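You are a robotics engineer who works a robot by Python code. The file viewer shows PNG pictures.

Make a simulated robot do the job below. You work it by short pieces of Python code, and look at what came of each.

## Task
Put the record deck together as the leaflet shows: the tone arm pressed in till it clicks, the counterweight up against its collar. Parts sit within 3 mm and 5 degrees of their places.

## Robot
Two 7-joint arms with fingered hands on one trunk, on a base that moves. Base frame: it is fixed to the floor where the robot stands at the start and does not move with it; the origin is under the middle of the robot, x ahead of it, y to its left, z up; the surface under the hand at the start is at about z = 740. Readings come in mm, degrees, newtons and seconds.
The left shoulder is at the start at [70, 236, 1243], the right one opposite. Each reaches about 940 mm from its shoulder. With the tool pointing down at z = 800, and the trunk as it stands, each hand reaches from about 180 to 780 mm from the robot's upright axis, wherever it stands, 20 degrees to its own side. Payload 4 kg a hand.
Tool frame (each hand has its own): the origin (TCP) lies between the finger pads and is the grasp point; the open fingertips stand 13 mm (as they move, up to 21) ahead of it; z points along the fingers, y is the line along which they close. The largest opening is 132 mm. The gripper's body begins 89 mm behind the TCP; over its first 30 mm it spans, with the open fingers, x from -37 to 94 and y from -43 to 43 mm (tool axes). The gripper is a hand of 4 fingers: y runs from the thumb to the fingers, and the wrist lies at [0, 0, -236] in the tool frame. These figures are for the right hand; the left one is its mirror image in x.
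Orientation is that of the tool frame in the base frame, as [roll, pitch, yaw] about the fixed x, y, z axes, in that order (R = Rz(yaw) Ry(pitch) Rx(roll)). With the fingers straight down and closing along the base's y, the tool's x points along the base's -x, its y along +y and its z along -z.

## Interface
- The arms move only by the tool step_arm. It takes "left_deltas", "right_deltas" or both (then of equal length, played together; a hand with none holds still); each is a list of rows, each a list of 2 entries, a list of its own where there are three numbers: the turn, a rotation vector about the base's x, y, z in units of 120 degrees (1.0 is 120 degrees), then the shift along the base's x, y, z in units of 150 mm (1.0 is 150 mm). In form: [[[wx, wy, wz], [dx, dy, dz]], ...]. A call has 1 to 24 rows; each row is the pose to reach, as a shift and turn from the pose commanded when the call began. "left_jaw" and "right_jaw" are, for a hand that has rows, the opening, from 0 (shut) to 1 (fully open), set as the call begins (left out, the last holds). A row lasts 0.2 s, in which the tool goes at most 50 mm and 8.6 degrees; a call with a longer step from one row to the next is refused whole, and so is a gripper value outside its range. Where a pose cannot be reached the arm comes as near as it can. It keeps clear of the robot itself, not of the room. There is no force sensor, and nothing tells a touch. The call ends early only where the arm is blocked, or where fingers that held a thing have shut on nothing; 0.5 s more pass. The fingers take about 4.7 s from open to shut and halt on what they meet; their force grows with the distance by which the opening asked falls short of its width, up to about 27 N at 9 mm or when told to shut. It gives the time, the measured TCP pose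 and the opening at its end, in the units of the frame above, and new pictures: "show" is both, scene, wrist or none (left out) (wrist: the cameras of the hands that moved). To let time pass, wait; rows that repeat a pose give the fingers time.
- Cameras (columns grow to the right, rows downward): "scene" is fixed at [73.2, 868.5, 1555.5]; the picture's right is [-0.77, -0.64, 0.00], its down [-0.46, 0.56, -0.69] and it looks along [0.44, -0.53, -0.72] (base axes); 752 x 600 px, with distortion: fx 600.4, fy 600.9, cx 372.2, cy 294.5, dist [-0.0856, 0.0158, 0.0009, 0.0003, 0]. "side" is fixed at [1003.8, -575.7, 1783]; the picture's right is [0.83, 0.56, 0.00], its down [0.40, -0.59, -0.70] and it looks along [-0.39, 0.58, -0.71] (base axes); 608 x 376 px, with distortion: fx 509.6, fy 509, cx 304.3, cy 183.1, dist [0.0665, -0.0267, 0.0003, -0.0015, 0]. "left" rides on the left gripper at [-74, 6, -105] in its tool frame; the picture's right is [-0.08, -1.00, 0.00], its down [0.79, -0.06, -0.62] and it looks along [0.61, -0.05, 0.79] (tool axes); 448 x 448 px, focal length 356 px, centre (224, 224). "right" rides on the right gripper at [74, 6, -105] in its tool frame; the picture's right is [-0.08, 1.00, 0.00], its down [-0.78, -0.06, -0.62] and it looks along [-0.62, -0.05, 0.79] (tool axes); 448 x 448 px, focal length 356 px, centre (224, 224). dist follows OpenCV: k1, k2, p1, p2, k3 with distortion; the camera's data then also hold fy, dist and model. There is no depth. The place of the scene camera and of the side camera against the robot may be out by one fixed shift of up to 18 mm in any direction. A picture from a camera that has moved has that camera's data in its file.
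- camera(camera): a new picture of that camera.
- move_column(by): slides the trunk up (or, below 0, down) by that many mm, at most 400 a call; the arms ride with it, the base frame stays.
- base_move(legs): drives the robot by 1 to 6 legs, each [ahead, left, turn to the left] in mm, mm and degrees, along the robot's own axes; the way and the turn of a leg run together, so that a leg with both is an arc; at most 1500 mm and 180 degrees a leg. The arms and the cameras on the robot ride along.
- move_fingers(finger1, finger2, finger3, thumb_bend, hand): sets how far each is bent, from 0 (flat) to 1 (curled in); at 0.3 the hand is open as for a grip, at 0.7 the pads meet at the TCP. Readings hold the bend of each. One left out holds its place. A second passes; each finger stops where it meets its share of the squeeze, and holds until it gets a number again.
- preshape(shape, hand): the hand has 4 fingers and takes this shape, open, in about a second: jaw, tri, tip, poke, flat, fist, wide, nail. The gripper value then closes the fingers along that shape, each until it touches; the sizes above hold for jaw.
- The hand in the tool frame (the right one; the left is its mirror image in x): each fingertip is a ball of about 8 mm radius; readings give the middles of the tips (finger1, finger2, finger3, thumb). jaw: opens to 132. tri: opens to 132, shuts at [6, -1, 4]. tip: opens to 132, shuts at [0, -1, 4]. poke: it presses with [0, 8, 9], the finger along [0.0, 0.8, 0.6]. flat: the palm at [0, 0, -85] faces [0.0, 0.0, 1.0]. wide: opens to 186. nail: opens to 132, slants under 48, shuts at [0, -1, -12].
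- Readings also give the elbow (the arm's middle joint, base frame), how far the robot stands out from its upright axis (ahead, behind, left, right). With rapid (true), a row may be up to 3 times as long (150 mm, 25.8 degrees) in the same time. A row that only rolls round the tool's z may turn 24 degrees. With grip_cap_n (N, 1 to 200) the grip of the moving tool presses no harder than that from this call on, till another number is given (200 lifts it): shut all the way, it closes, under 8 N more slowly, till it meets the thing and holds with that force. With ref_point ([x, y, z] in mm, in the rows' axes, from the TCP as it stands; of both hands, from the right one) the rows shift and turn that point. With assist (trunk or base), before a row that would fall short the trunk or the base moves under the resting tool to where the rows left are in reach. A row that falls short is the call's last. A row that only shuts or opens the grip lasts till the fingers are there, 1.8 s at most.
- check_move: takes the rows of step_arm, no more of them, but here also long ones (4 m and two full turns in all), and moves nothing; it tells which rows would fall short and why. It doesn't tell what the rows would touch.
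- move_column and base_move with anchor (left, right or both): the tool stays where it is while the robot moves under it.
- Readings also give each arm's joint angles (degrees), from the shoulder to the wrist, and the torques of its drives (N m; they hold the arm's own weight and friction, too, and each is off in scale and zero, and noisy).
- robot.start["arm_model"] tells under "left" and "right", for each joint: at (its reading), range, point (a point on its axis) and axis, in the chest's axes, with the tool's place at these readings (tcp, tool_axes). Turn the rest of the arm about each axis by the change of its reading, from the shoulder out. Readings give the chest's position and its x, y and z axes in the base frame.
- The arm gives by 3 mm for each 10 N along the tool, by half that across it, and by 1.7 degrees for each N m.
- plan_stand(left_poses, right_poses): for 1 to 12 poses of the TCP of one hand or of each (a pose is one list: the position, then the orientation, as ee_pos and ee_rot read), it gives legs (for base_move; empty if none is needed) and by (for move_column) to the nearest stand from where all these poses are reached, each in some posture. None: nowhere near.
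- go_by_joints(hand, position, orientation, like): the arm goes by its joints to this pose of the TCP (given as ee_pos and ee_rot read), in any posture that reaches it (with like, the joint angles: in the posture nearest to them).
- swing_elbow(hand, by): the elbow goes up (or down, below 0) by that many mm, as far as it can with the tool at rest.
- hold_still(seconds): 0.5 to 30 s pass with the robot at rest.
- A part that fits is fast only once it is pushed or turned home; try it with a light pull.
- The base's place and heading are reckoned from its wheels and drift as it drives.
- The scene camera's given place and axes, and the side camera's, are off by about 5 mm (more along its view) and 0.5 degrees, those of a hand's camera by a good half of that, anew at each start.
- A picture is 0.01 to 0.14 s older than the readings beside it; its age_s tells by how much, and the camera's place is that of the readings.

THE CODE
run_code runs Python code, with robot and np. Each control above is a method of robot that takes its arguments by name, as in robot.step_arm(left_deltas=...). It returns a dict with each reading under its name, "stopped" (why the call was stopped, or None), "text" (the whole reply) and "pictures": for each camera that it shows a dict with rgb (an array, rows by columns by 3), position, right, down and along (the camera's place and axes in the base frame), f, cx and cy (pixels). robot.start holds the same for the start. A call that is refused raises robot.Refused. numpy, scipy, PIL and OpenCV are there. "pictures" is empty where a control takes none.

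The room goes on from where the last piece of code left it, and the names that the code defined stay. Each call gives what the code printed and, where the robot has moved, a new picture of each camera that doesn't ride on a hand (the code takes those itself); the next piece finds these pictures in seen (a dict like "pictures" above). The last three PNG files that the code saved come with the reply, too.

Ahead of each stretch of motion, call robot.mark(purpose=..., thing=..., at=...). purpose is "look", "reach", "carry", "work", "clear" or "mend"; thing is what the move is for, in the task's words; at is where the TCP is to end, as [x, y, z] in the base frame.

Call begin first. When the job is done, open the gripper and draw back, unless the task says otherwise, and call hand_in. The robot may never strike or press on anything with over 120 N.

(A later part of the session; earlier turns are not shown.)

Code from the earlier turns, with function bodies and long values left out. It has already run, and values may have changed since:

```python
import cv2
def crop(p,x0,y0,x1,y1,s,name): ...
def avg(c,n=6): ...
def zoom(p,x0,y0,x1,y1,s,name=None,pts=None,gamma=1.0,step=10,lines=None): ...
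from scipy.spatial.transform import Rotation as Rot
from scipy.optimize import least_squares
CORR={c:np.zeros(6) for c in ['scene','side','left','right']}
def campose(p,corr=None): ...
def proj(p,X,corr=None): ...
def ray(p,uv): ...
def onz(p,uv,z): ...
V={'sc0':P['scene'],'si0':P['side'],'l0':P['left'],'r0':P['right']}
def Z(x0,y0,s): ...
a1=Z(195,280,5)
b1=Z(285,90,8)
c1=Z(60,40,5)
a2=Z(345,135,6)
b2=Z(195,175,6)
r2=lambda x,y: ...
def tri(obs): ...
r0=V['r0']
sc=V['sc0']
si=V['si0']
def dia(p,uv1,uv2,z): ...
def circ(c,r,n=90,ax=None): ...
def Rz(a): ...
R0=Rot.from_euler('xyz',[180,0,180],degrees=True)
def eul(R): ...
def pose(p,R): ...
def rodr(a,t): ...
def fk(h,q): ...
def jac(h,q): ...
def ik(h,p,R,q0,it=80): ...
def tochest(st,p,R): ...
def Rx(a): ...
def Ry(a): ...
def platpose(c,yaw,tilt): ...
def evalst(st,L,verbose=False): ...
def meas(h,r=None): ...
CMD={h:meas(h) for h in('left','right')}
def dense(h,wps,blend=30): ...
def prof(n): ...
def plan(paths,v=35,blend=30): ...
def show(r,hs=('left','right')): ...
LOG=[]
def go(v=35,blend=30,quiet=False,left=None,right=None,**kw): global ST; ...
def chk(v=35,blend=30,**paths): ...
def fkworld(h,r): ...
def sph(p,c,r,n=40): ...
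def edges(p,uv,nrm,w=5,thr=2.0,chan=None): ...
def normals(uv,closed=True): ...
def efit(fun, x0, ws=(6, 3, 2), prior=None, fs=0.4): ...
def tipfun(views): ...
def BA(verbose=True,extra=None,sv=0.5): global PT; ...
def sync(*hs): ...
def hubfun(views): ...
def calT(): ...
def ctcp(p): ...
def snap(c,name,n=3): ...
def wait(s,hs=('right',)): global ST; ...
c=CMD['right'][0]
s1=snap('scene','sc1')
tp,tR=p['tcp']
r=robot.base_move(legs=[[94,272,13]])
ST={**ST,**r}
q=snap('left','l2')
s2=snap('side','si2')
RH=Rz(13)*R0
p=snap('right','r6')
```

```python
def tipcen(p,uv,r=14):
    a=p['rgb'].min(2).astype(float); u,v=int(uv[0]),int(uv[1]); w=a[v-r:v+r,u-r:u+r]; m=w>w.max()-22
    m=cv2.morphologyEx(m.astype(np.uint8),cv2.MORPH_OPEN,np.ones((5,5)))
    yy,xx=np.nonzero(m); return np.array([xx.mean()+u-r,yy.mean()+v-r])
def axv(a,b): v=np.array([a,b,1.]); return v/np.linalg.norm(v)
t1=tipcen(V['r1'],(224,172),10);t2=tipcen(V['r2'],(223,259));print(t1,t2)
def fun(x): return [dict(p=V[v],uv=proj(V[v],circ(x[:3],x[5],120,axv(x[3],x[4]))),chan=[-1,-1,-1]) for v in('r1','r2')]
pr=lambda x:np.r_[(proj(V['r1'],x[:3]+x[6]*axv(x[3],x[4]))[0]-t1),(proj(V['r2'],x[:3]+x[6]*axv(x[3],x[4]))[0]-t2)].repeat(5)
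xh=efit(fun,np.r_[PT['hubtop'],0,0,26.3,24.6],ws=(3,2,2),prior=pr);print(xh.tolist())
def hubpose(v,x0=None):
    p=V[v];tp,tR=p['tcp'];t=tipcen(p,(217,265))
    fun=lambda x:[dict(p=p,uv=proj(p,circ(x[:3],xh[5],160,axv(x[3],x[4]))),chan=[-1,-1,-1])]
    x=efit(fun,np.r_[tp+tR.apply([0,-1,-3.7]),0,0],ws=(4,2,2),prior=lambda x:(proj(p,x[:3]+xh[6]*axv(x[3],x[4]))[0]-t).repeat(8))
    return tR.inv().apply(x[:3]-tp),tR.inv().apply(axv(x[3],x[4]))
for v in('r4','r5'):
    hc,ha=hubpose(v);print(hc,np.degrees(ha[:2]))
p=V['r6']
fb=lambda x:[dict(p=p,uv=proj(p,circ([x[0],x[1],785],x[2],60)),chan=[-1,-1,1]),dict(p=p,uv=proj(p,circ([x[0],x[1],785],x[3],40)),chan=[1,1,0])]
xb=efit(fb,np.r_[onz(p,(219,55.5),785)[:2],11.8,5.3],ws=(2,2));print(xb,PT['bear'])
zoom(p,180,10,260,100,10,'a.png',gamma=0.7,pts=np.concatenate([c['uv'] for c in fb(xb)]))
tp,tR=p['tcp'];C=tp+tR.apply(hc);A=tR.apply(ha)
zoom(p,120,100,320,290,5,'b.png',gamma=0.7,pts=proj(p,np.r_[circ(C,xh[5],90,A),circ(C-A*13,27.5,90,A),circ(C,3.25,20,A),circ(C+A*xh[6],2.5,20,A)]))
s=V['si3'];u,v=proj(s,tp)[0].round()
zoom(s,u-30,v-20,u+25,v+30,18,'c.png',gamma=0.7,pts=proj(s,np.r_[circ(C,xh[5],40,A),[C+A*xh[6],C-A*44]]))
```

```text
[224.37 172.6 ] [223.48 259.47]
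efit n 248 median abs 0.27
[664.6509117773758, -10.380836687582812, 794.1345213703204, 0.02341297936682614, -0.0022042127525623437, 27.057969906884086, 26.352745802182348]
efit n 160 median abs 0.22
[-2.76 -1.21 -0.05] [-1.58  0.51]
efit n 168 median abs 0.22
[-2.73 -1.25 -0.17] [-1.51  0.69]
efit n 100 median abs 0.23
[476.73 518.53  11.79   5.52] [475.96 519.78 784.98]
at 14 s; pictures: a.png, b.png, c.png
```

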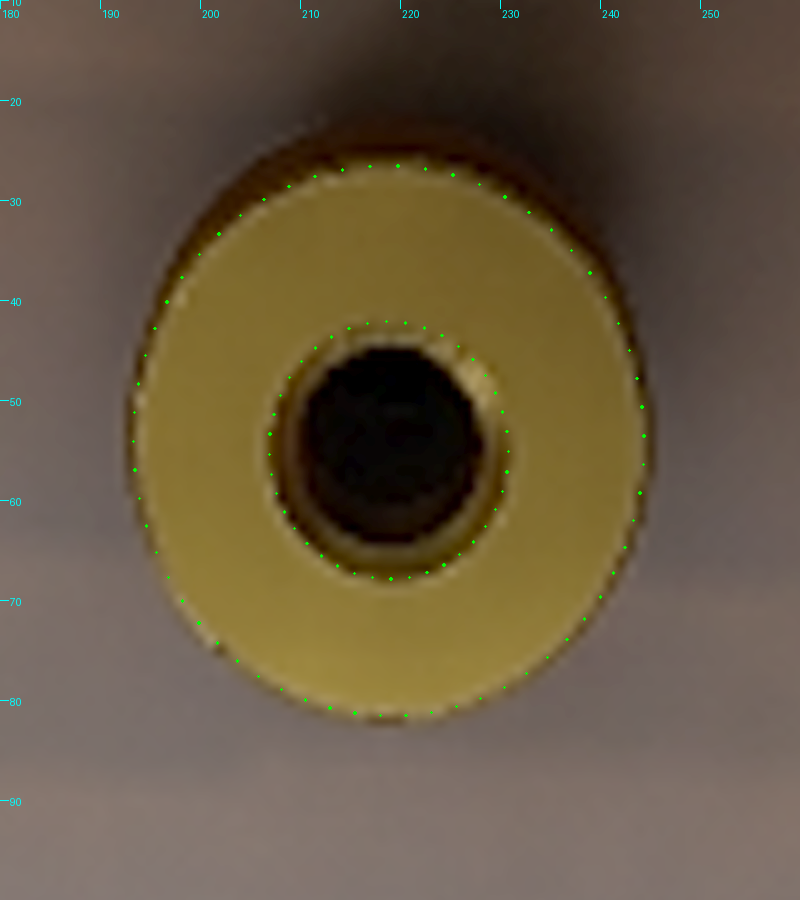

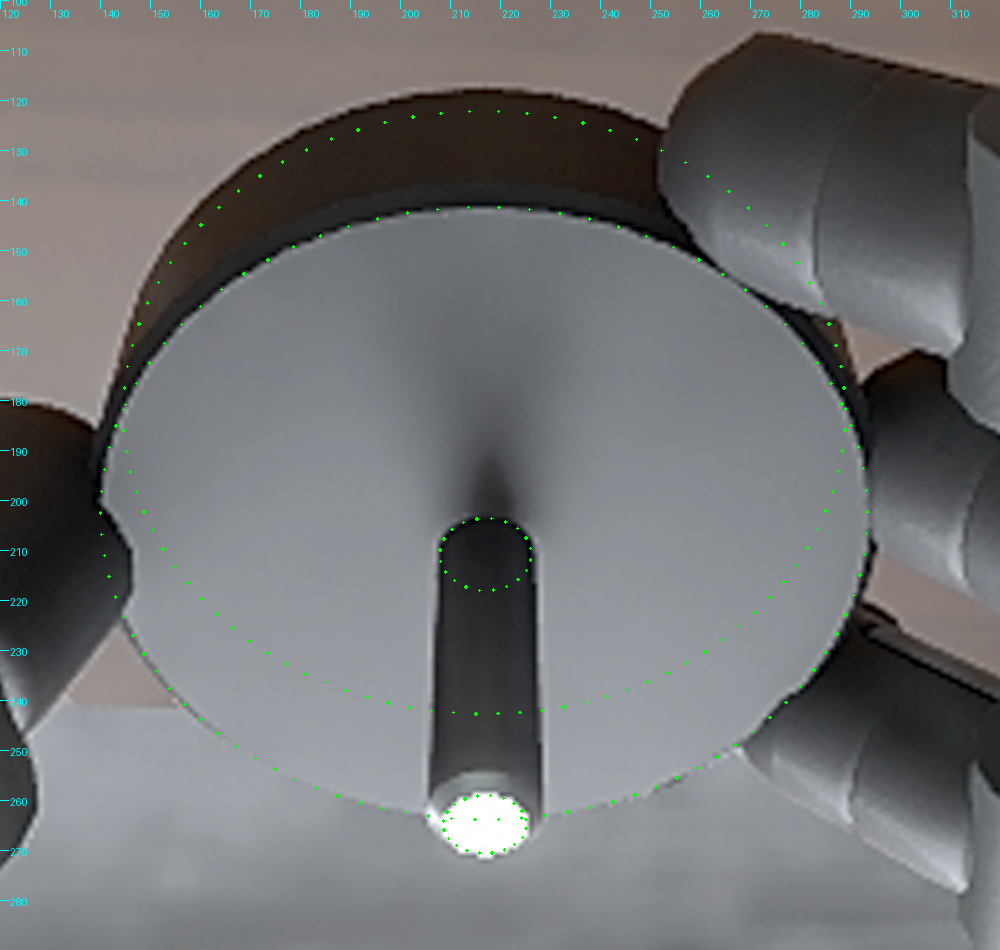

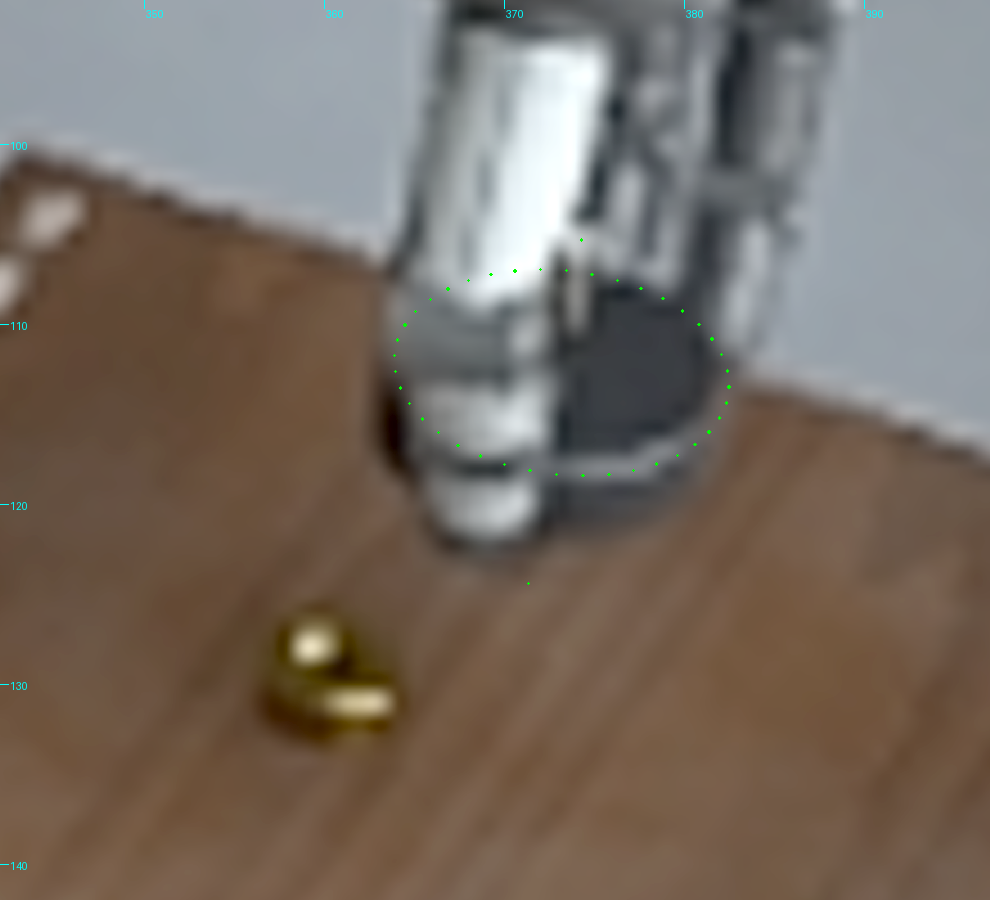

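```python
def campose(p,corr=None,off=None):
    if corr is None: corr=CORR[p['cam']]
    if 'R_' not in p:
        R=np.array([p['right'],p['down'],p['along']]).T; U,S,Vt=np.linalg.svd(R); p['R_']=U@Vt
    R=p['R_']
    return R@Rot.from_rotvec(np.radians(corr[3:])).as_matrix(), np.array(p['position'])+R@corr[:3]+p.get('off',0)
vs=('r0','r1','r2');tt={'r0':np.array(c1(994,852)),'r1':t1,'r2':t2}
def fun(x):
    o=[dict(p=V[v],uv=proj(V[v],circ(x[:3]-x[7+3*i:10+3*i],x[5],120,axv(x[3],x[4]))),chan=[-1,-1,-1],mask=lambda uv,n:n[:,1]<0.35) for i,v in enumerate(vs)]
    return o
pr=lambda x:np.r_[np.concatenate([proj(V[v],x[:3]-x[7+3*i:10+3*i]+x[6]*axv(x[3],x[4]))[0]-tt[v] for i,v in enumerate(vs)]).repeat(5),x[7:]*0.5]
x=efit(fun,np.r_[xh,np.zeros(9)],ws=(3,2,2),prior=pr,fs=1);print(x)
# outer radius from the fixed cameras
for v in('sc0','si0','r0','r1','r2'):
    f=lambda y:[dict(p=V[v],uv=proj(V[v],circ([y[0],y[1],795],y[2],120)),chan=[1,1,0],mask=lambda uv,n,v=v:(n[:,1]*(1 if v[0]=='s' else -1)<0.05))]
    print(v,efit(f,[663.3,-10.3,27.4],ws=(2,2)))
p=V['l0']
fb0=lambda x:[dict(p=p,uv=proj(p,circ([x[0],x[1],785],x[2],60)),chan=[-1,-1,1])]
print(efit(fb0,[476,519.8,11.8],ws=(2,2)))
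p=V['sc0']
print(efit(fb0,[476,519.8,11.8],ws=(2,2)))
```

```text
efit n 243 median abs 0.03
[661.38 -10.31 799.13   0.02   0.    26.03  25.11   0.58   0.28   0.61  -0.56  -0.3   -0.93  -0.02   0.02   0.21]
efit n 61 median abs 0.03
sc0 [664.09 -11.9   26.58]
efit n 63 median abs 0.01
si0 [662.57  -9.68  27.87]
efit n 64 median abs 0.02
r0 [663.   -10.43  28.17]
efit n 66 median abs 0.09
r1 [664.1  -10.21  27.95]
efit n 62 median abs 0.13
r2 [663.63 -10.56  27.91]
efit n 60 median abs 0.24
[475.74 519.99  11.91]
efit n 60 median abs 0.04
[476.14 520.01  12.15]
at 14 s; pictures: none, as the robot has not moved
```

```python
def best(h,name=None):
    p=V[name] if name else None
    if p is None:
        p=robot.camera(camera=h)['pictures'][h];p['cam']=h
    a=ctcp(p);b=meas(h); return (a[0]+b[0])/2,Rot.concatenate([a[1],b[1]]).mean()
def align(a,b):
    a=np.array(a)/np.linalg.norm(a);b=np.array(b)/np.linalg.norm(b);c=np.cross(a,b);s=np.linalg.norm(c)
    return Rot.from_rotvec(c/s*np.arctan2(s,a@b)) if s>1e-9 else Rot.identity()
xh[5]=26.5;xh[6]=25.7
hc,ha=hubpose('r5');print(hc,np.degrees(ha[:2]))
hc[0]-=0.5
RH2=align(RH.apply(ha),[0,0,1])*RH
BEAR=np.array([477.0,518.6,784.2])
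def hubtcp(ztop): return np.r_[BEAR[:2],ztop]-RH2.apply(hc)
print(hubtcp(835),hubtcp(798.2))
CMD['right']=(CMD['right'][0]+[0.7,0,1.2],RH)
go(v=12,blend=8,right=[(hubtcp(846),RH2),(hubtcp(835),RH2)])
p=snap('right','r7');print(best('right','r7')[0]-hubtcp(835))
s=snap('side','si4');u,v=proj(s,BEAR)[0].round()
zoom(s,u-25,v-30,u+25,v+15,18,'c.png',gamma=0.7,pts=proj(s,[BEAR+[0,0,d] for d in(0,10,50,76)]))
zoom(p,120,60,320,290,4,'b.png',gamma=0.7,pts=proj(p,circ(BEAR,11.85,40)))
```

```text
efit n 167 median abs 0.24
[-1.15 -1.08 -2.36] [-1.59  0.71]
[475.21 519.32 832.61] [475.21 519.32 795.81]
t 15.5 stopped: None
right pos [475.1, 518.7, 832.8] cmd [475.2 519.3 832.6] rot [179.5, 1.6, -167.3] w 43.5 
 tips [[23.1, 19.3, 5.3], [-0.1, 31.7, 5.2], [-23.2, 24.6, 4.9], [0.4, -34.8, 2.4]] bend [0.63, 0.56, 0.6, 0.54] 
 q [91.6, -12.9, -110.4, 77.9, -69.3, 4.0, 91.6] tq [16.06, -1.26, 9.99, -1.34, 0.64, -0.28, 0.03]
r7 tcp by camera [473.52 518.36 831.8 ] [ 179.33    1.58 -167.22]
[-0.9  -0.79 -0.31]
at 16 s; pictures: scene, side, c.png, b.png
```

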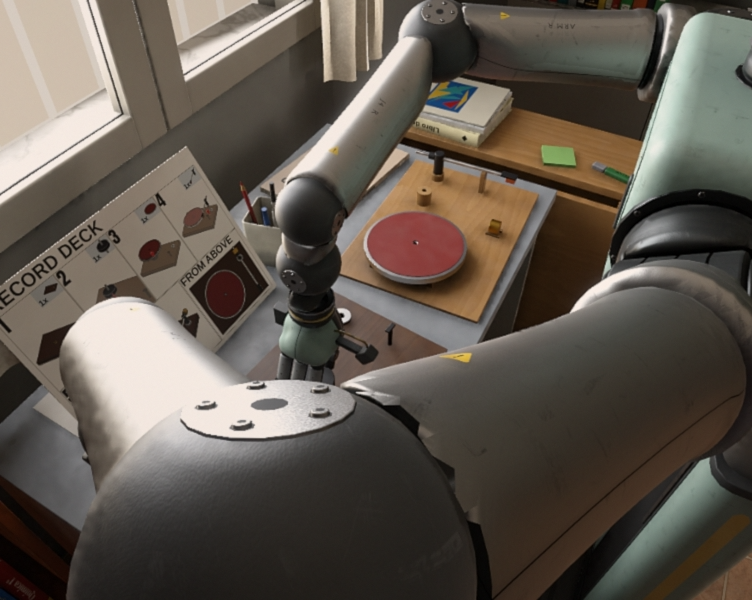

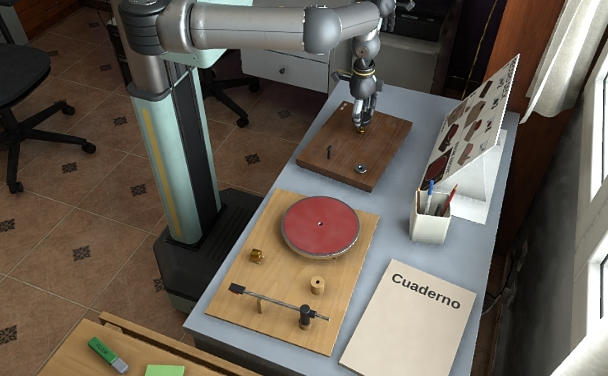

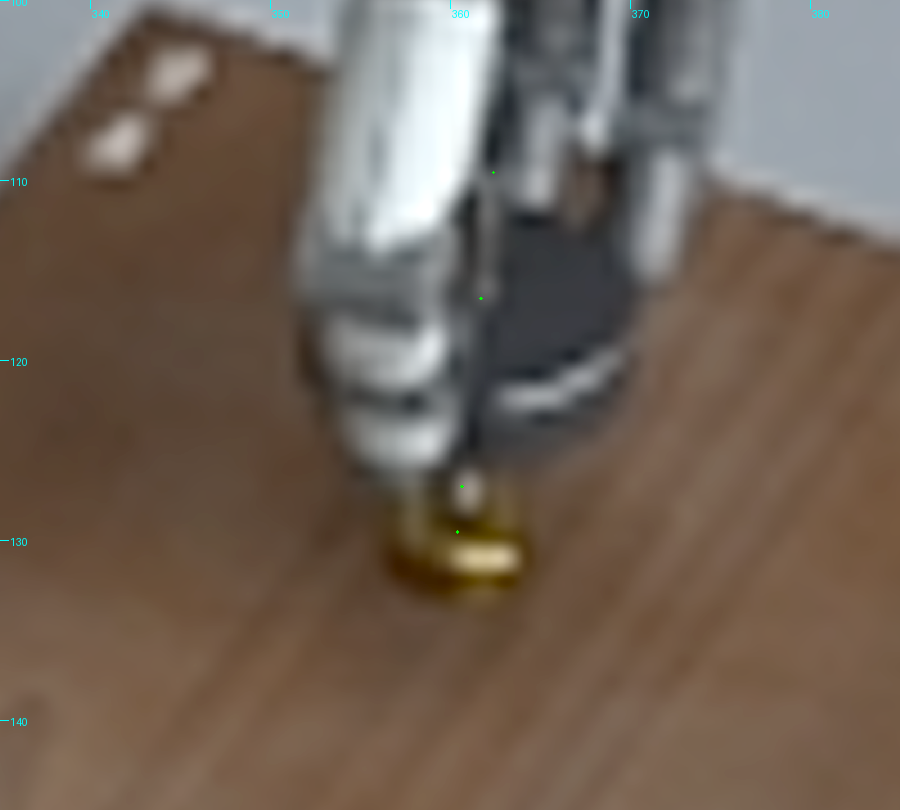

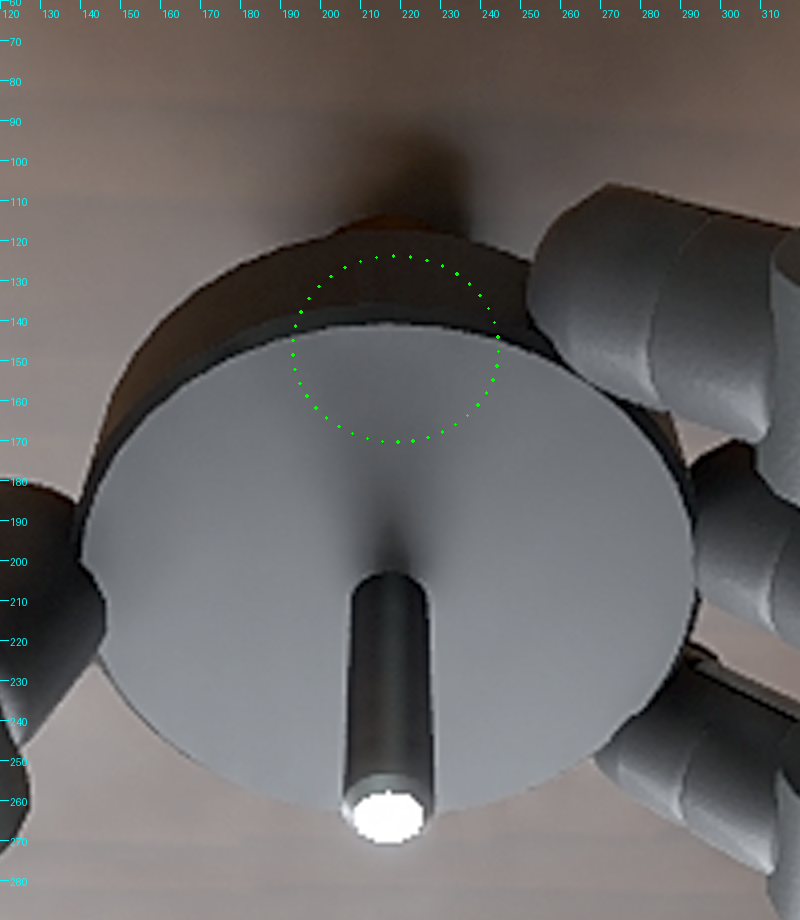

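```python
robot.mark(purpose='carry',thing='hub (sub-platter with spindle)',at=hubtcp(798).round(0).tolist())
d=np.array([0.4,0.6,0])
go(v=4,blend=2,right=[(hubtcp(832)+d,RH2),(hubtcp(820)+d,RH2)])
p=snap('right','r8');h2,a2_=hubpose('r8');print(h2,np.degrees(a2_[:2]),best('right','r8')[0]-hubtcp(820))
if abs(h2[2]-hc[2])<1.2 and abs((best('right','r8')[0]-hubtcp(820))[2])<2.5:
    go(v=6,right=[(hubtcp(797.5)+d,RH2)])
    p=snap('right','r9');h2,a2_=hubpose('r9');print(h2,np.degrees(a2_[:2]),best('right','r9')[0]-hubtcp(797.5))
s=snap('side','si5');u,v=proj(s,BEAR)[0].round()
zoom(s,u-25,v-30,u+25,v+15,18,'c.png',gamma=0.7,pts=proj(s,[BEAR+[0,0,d] for d in(0,14,40)]))
zoom(p,0,0,448,448,2,'b.png',gamma=0.7,step=20)
```

```text
t 17.3 stopped: None
right pos [474.2, 519.8, 816.9] cmd [475.6 519.9 817.6] rot [179.4, 1.5, -167.2] w 43.5 
 tips [[23.1, 19.3, 5.3], [-0.1, 31.7, 5.2], [-23.2, 24.6, 4.9], [0.4, -34.8, 2.4]] bend [0.63, 0.56, 0.6, 0.54] 
 q [89.9, -13.5, -111.6, 76.0, -68.2, 3.4, 90.5] tq [16.65, -0.46, 9.18, -1.45, 0.54, -0.67, 0.08]
r8 tcp by camera [475.73 519.59 817.43] [ 179.37    1.53 -167.13]
efit n 152 median abs 0.24
[-1.13 -1.02 -2.03] [-2.19  0.48] [-0.25  0.37 -0.45]
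t 19.0 stopped: None
right pos [475.8, 519.6, 800.4] cmd [475.6 519.9 795.1] rot [179.3, 1.7, -167.1] w 43.5 
 tips [[23.1, 19.3, 5.3], [-0.1, 31.7, 5.2], [-23.2, 24.6, 4.9], [0.4, -34.8, 2.4]] bend [0.63, 0.56, 0.6, 0.54] 
 q [88.0, -14.0, -112.9, 74.1, -67.1, 2.4, 89.4] tq [10.99, -1.48, 4.76, -1.78, 0.68, -0.75, 0.05]
r9 tcp by camera [474.93 520.01 801.94] [ 179.28    1.62 -167.05]
efit n 143 median abs 0.17
[-1.02 -0.99 -2.88] [-2.14  0.67] [0.16 0.48 6.06]
at 19 s; pictures: scene, side, c.png, b.png
```

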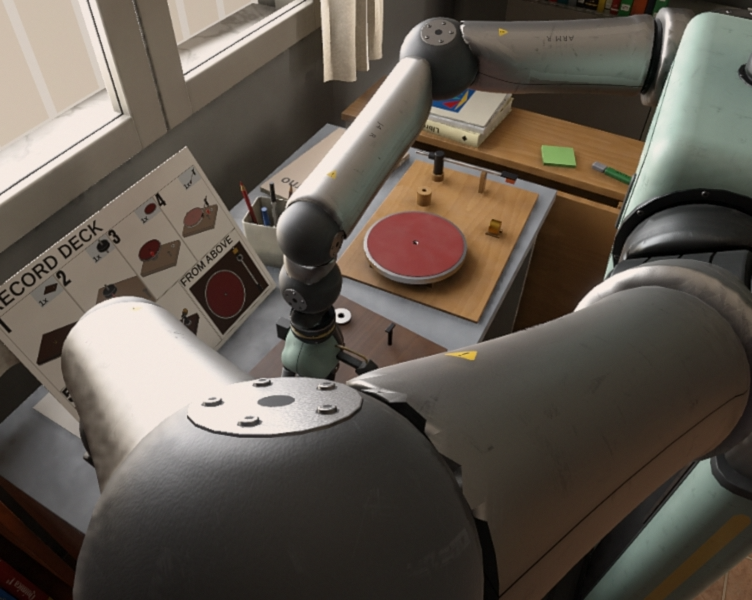

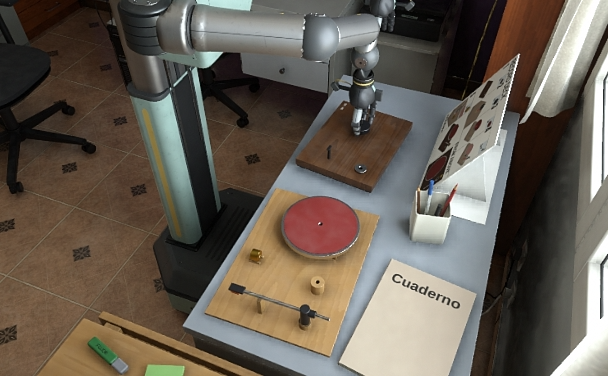

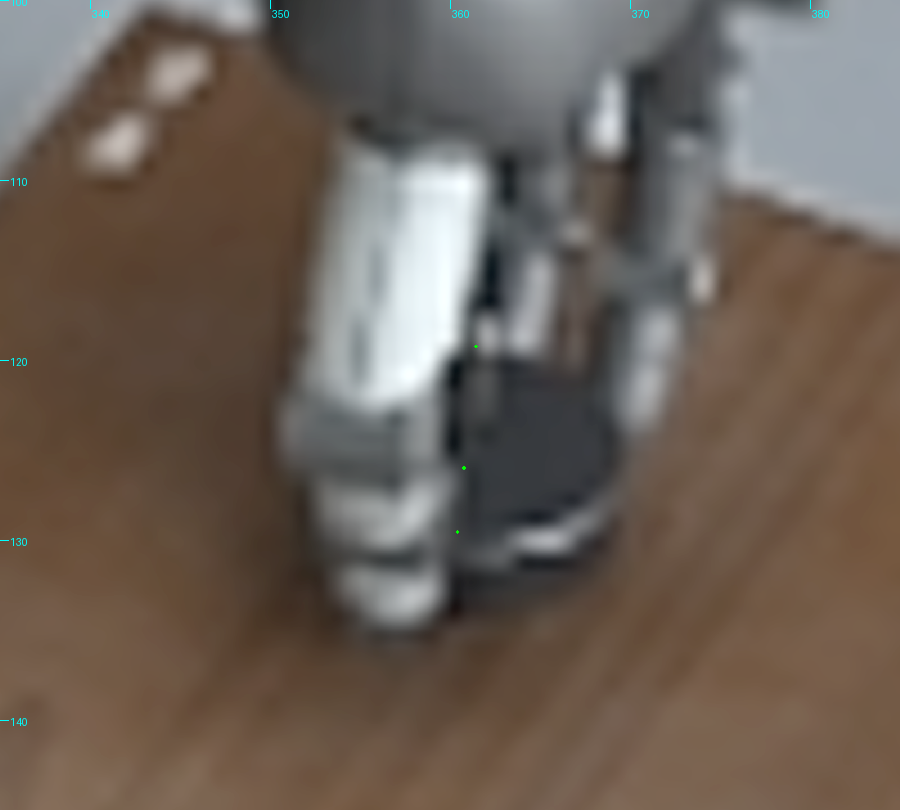

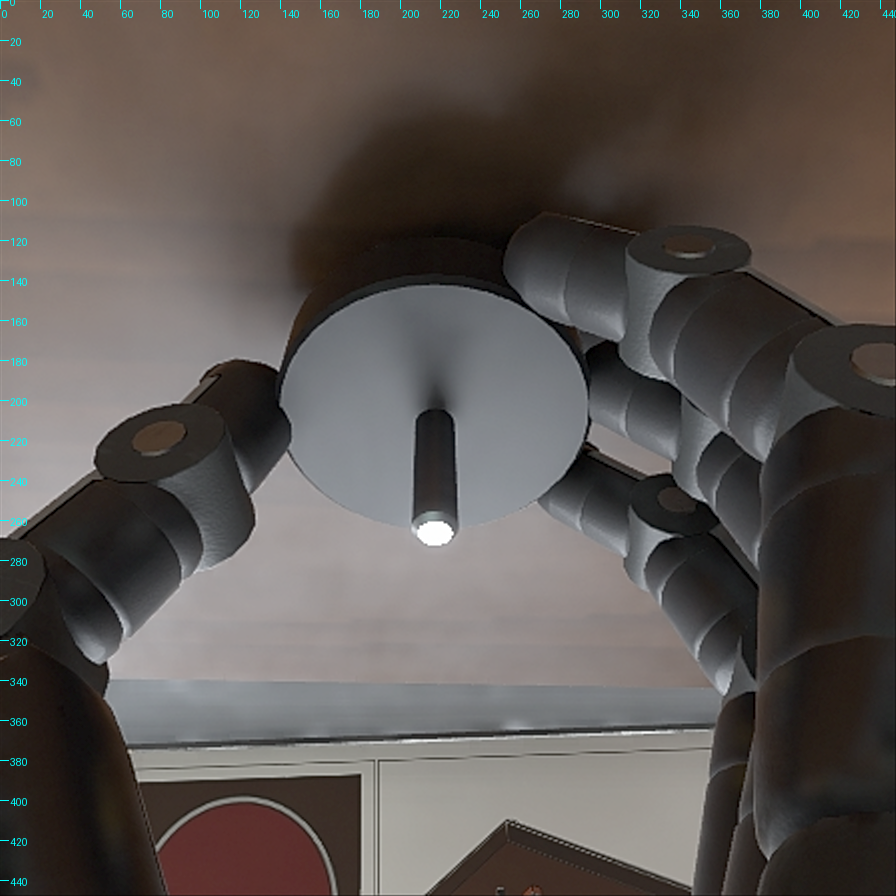

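```python
robot.mark(purpose='clear',thing='hub (sub-platter with spindle)',at=[478,515,870])
c=CMD['right'][0]
def rows_to(h,targets,**kw):
    global ST
    rows=[[[0,0,0],((np.array(t)-CMD[h][0])/150).tolist()] for t in targets]
    r=robot.step_arm(**{h+'_deltas':rows},**kw);ST={**ST,**r};LOG.append(ST)
    CMD[h]=(np.array(targets[-1],float),CMD[h][1]) if not r['stopped'] else meas(h)
    if r['stopped']: print(r['text'])
    show(ST,[h]);return r
rows_to('right',[c+[0,0,2],c+[0,0,4],c+[0,0,5],c+[0,0,5.5],c+[0,0,6]],right_jaw=0.58)
print(ST['right_grip_width'])
if ST['right_grip_width']>60:
    go(v=22,right=[([480,519,865],RH)])
p=snap('right','r10')
s=snap('side','si6');u,v=proj(s,BEAR)[0].round()
B0=PT['bear']
zoom(s,u-25,v-30,u+25,v+15,18,'c.png',gamma=0.7,pts=proj(s,np.r_[circ([B0[0],B0[1],804],26.5,40),[[B0[0],B0[1],829.7]]]))
zoom(p,0,0,448,448,2,'b.png',gamma=0.7,step=20,pts=proj(p,circ([477,518.8,804],26.5)))
print('stand top',tri({'sc1':(423.6,189.7),'si1':(317.5,281.6)}))
```

```text
t 20.5 stopped: None
right pos [476.2, 520.0, 799.9] cmd [475.6 519.9 801.1] rot [179.3, 1.7, -167.2] w 76.8 
 tips [[23.0, 46.3, 5.5], [-0.2, 46.5, 4.8], [-23.5, 46.0, 5.6], [0.4, -49.9, 3.2]] bend [0.47, 0.46, 0.47, 0.47] 
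 q [88.0, -14.0, -112.8, 74.4, -67.1, 2.3, 89.6] tq [16.02, -1.74, 9.46, -1.18, 0.4, -0.34, 0.11]
76.8
t 22.1 stopped: None
right pos [480.6, 518.3, 864.4] cmd [480. 519. 865.] rot [-180.0, 0.2, -167.1] w 77.5 
 tips [[23.0, 46.3, 5.5], [-0.2, 46.5, 4.8], [-23.5, 46.0, 5.6], [-0.2, -48.5, 3.3]] bend [0.47, 0.47, 0.47, 0.47] 
 q [94.8, -12.8, -108.2, 77.1, -72.1, 8.5, 90.6] tq [16.24, 0.22, 9.43, -1.74, 0.43, -0.15, 0.15]
r10 tcp by camera [480.64 518.88 863.45] [-179.94    0.22 -167.08]
stand top [664.06  -9.99 781.03]
at 22 s; pictures: scene, side, c.png, b.png
```

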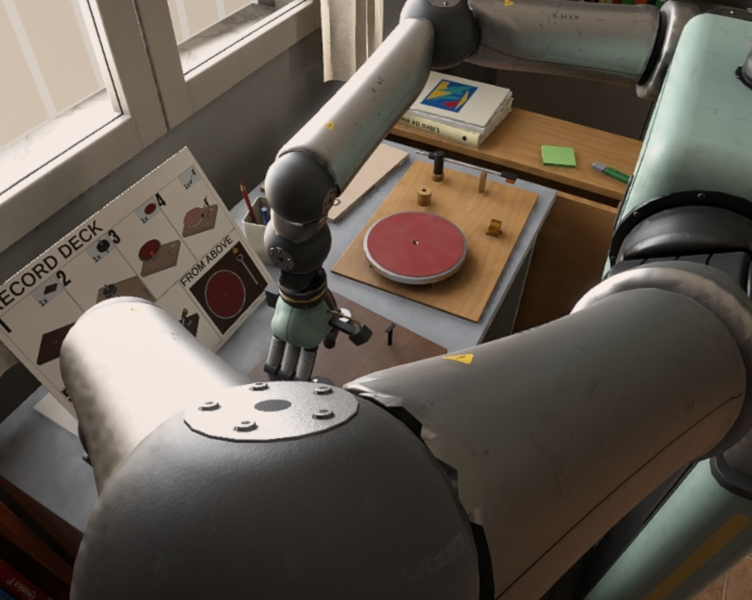

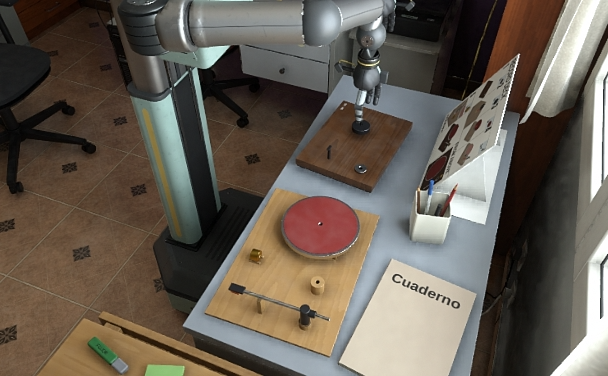

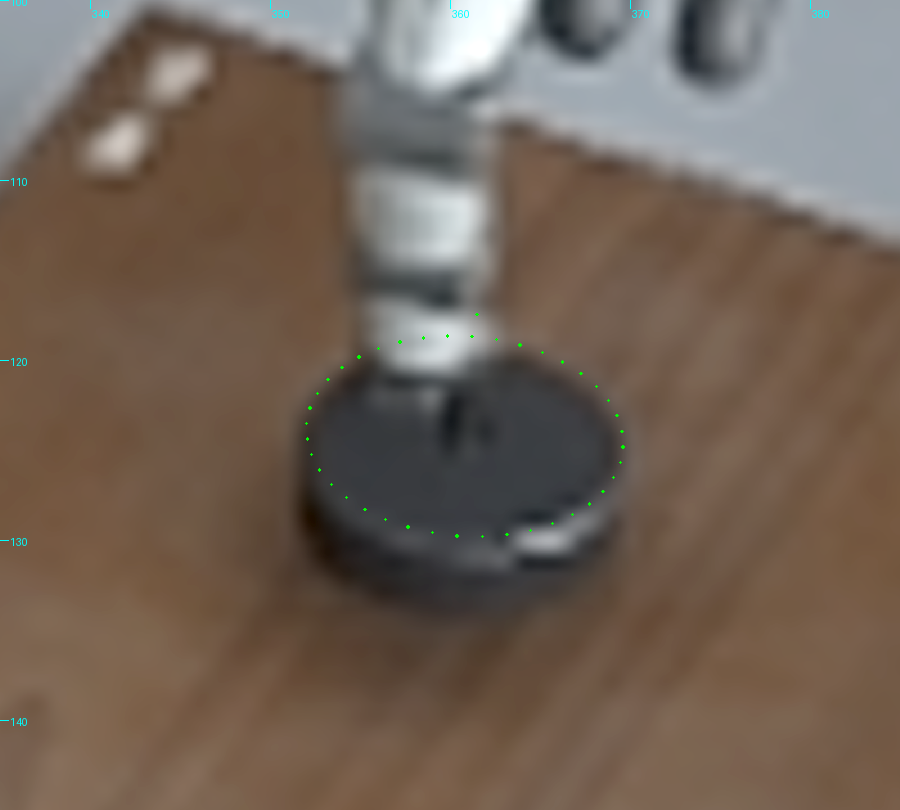

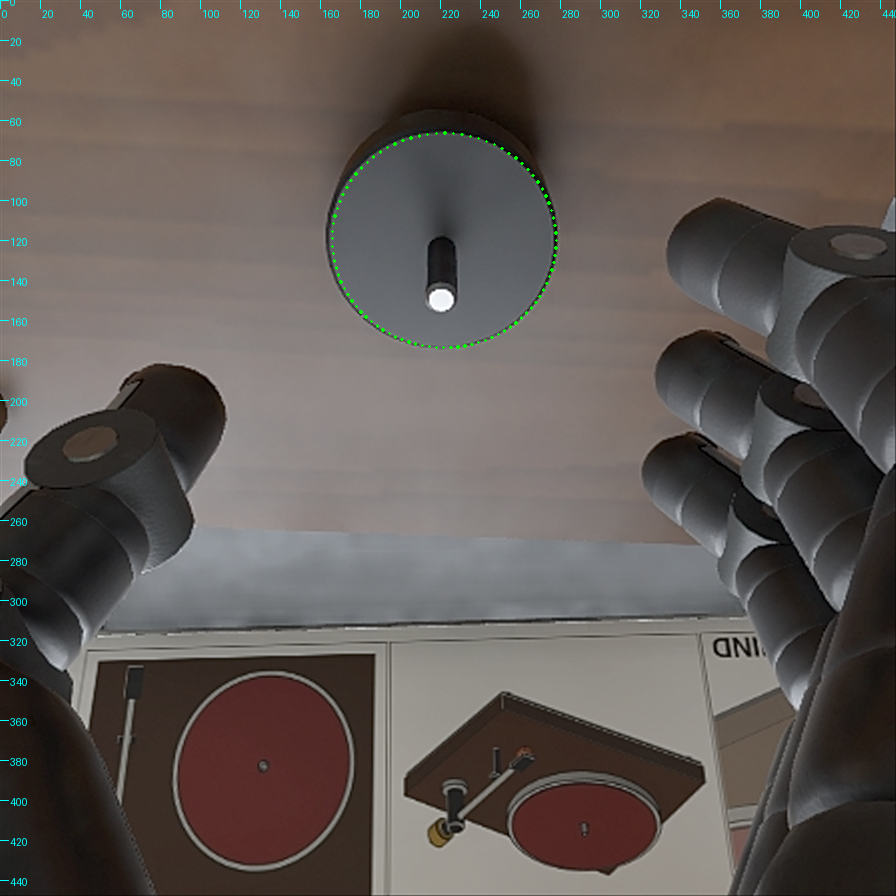

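```python
p=V['r10'];t=tipcen(p,(220,149),10)
fun=lambda x:[dict(p=p,uv=proj(p,circ(x[:3],26.5,160,axv(x[3],x[4]))),chan=[-1,-1,-1],mask=lambda uv,n:n[:,1]<0.35)]
x=efit(fun,[477,518.5,804,0,0],ws=(3,2,2),prior=lambda x:(proj(p,x[:3]+25.7*axv(x[3],x[4]))[0]-t).repeat(8));print(x[:3],np.degrees(x[3:]))
zoom(V['r6'],185,320,370,440,7,gamma=0.6).rotate(180).save('a.png')
zoom(V['r10'],40,320,200,448,7,gamma=0.6).rotate(180).save('b.png')
zoom(V['r5'],120,230,330,340,6,gamma=0.6).rotate(180).save('c.png')
```

```text
code23:5: RuntimeWarning: Mean of empty slice.
  yy,xx=np.nonzero(m); return np.array([xx.mean()+u-r,yy.mean()+v-r])
numpy/_core/_methods.py:144: RuntimeWarning: invalid value encountered in scalar divide
  ret = ret.dtype.type(ret / rcount)
Traceback (most recent call last):
  File "code28", line 4, in <module>
    x=efit(fun,[477,518.5,804,0,0],ws=(3,2,2),prior=lambda x:(proj(p,x[:3]+25.7*axv(x[3],x[4]))[0]-t).repeat(8));print(x[:3],np.degrees(x[3:]))
  File "code14", line 30, in efit
    s=least_squares(res,x,loss='cauchy',f_scale=fs*max(1,w/2)); x=s.x
ValueError: Residuals are not finite in the initial point.
at 22 s; pictures: none, as the robot has not moved
```

```python
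p=V['r10']
t=efit(lambda y:[dict(p=p,uv=y[:2]+y[2]*np.c_[np.cos(np.linspace(0,6.2,30)),np.sin(np.linspace(0,6.2,30))],chan=[-1,-1,-1])],[220.3,149.3,6],ws=(2,2))[:2]
fun=lambda x:[dict(p=p,uv=proj(p,circ(x[:3],26.5,160,axv(x[3],x[4]))),chan=[-1,-1,-1],mask=lambda uv,n:n[:,1]<0.35)]
x=efit(fun,[477,518.5,804,0,0],ws=(3,2,2),prior=lambda x:(proj(p,x[:3]+25.7*axv(x[3],x[4]))[0]-t).repeat(8));print(t,x[:3],np.degrees(x[3:]))
HUB=x
zoom(V['r6'],185,320,370,440,7,gamma=0.6).rotate(180).save('a.png')
zoom(V['r10'],40,320,200,448,7,gamma=0.6).rotate(180).save('b.png')
zoom(V['r5'],120,230,330,340,6,gamma=0.6).rotate(180).save('c.png')
```

```text
efit n 30 median abs 0.22
efit n 108 median abs 0.01
[220.39 149.84] [476.91 518.08 803.47] [0.37 0.31]
at 22 s; pictures: a.png, b.png, c.png
```

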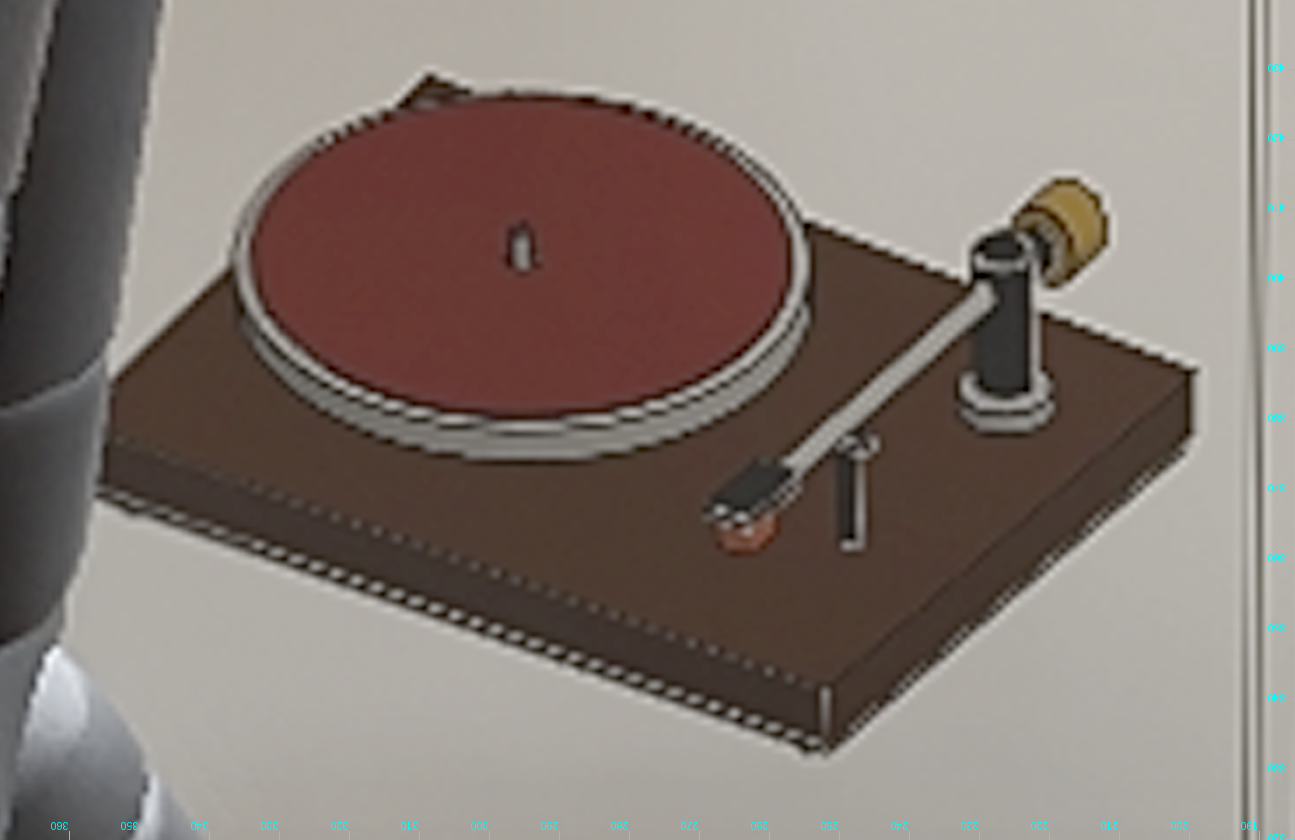

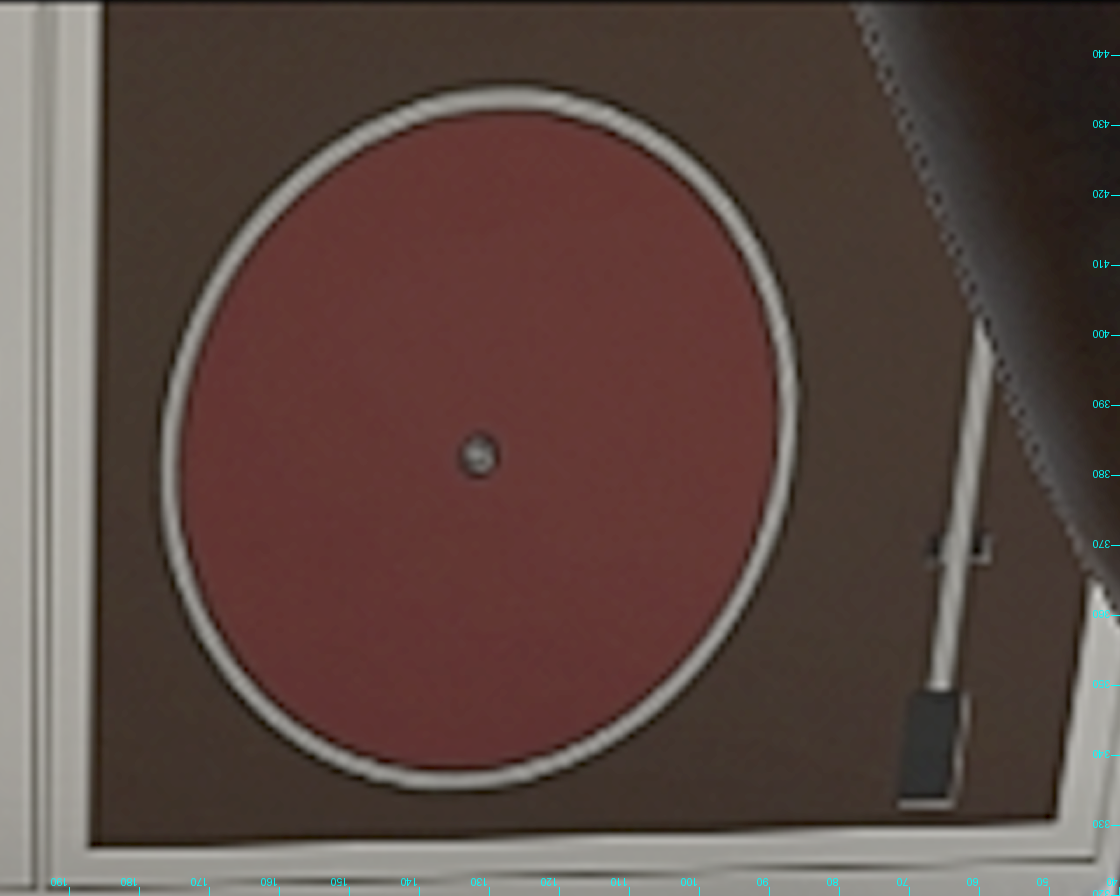

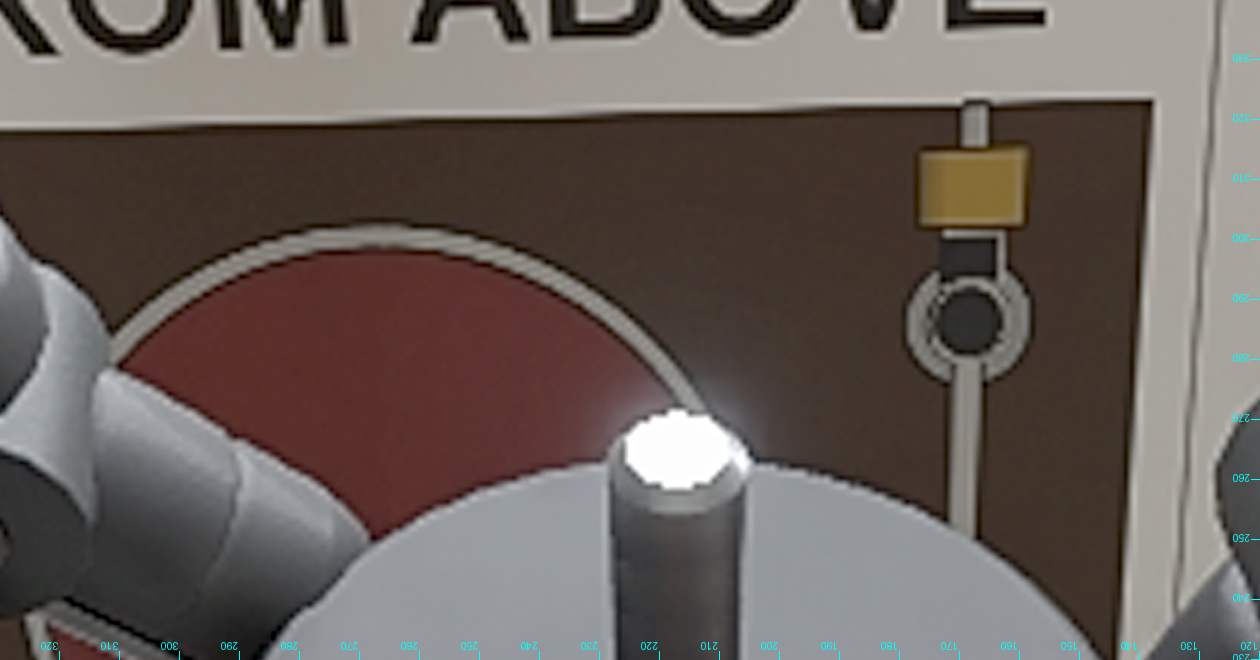

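```python
o=PT['pl_nl'];ex=PT['pl_nr']-o;ey=PT['pl_fl']-o;LX,LY=np.linalg.norm(ex),np.linalg.norm(ey);ex/=LX;ey/=LY
pf=lambda P_:np.array([(P_-o)@ex,(P_-o)@ey,P_[2]-o[2]])
print(LX,LY,np.degrees(np.arctan2(ey[1],ey[0])),pf(PT['bear']),pf(PT['sock']),pf(PT['rest']))
b_,s_,r_=pf(PT['bear']),pf(PT['sock']),pf(PT['rest'])
def pj(m,X):
    M=np.r_[m[:8],m[8:11]*1e-3,1].reshape(3,4);y=M@np.r_[X,1];return y[:2]/y[2]
def res(x):
    m=x[:11];th,zp,zt,zpost,a,b=x[11:17]
    C=[((0,LY,0),(430,74)),((LX,LY,0),(1194,371)),((LX,0,0),(826,688)),((LX,0,-th),(826,750)),((LX,LY,-th),(1193,438)),
       (r_,(852,438)),((r_[0],r_[1],0),(852,545)),(s_,(1005,392)),((s_[0],s_[1],zpost),(1002,247)),((b_[0],b_[1],zp),(521,262)),((b_[0],b_[1],zt),(520,230)),((0,a,0),(110,387)),((b,0,0),(110,437))]
    return np.r_[np.concatenate([pj(m,X)-np.array(u) for X,u in C]),(th-22)*1]
s=least_squares(res,np.r_[2.4,1.5,0,60,.9,-1.4,-2.7,420,0,0,0,22,44,54,62,20,20]);print(s.x[11:],np.abs(s.fun).max())
print('plinth thickness',PT['pl_nr'][2]-tri({'sc0':a1(1253,388),'si0':b1(88,598)})[2])
# platter fit from fixed cameras + r0
snap('scene','sc2');snap('side','si7')
red=[-2,1,1]
fp=lambda x:[dict(p=V[v],uv=proj(V[v],circ(x[:3],x[5],200,axv(x[3],x[4]))),chan=red) for v in('sc2','si7')]
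xp=efit(fp,np.r_[PT['plat'],0,0,94.5],ws=(3,2,2));print(xp[:3],np.degrees(xp[3:5]),xp[5],PT['plat'])
for uv in[a2(153,790),a2(508,908)]: print('peg',onz(sc,uv,747)-xp[:3])
print('peg',onz(si,b2(835,503),747)-xp[:3], onz(r0,(322,43),747)-xp[:3])
M=np.r_[circ(xp[:3],xp[5]),circ(xp[:3]-[0,0,2],100),circ(xp[:3]-[0,0,16],100)]
zoom(V['sc2'],355,205,475,300,10,'a.png',gamma=0.6,pts=proj(sc,M))
zoom(V['r2'],330,0,448,130,8,'b.png',gamma=0.6,pts=proj(V['r2'],np.r_[circ(xp[:3],xp[5],400),circ(xp[:3]-[0,0,2],100,400),circ(xp[:3]-[0,0,16],100,400)]))
```

```text
318.98113932487274 239.56340483008893 5.552335917708918 [119.48 114.71   9.98] [273.62 183.43   8.87] [273.65  83.32  44.3 ]
[26.11 41.27 53.01 63.33 26.78 15.45] 5.851824463094886
plinth thickness 24.65404053419934
efit n 400 median abs 0.01
[575.46 138.9  782.03] [ 0.05 -0.44] 93.23598089541835 [575.11 137.98 782.75]
peg [ 46.51  78.95 -35.03]
peg [-73.62  48.91 -35.03]
peg [ 75.42 -51.05 -35.03] [-46.11 -82.62 -35.03]
at 22 s; pictures: a.png, b.png
```

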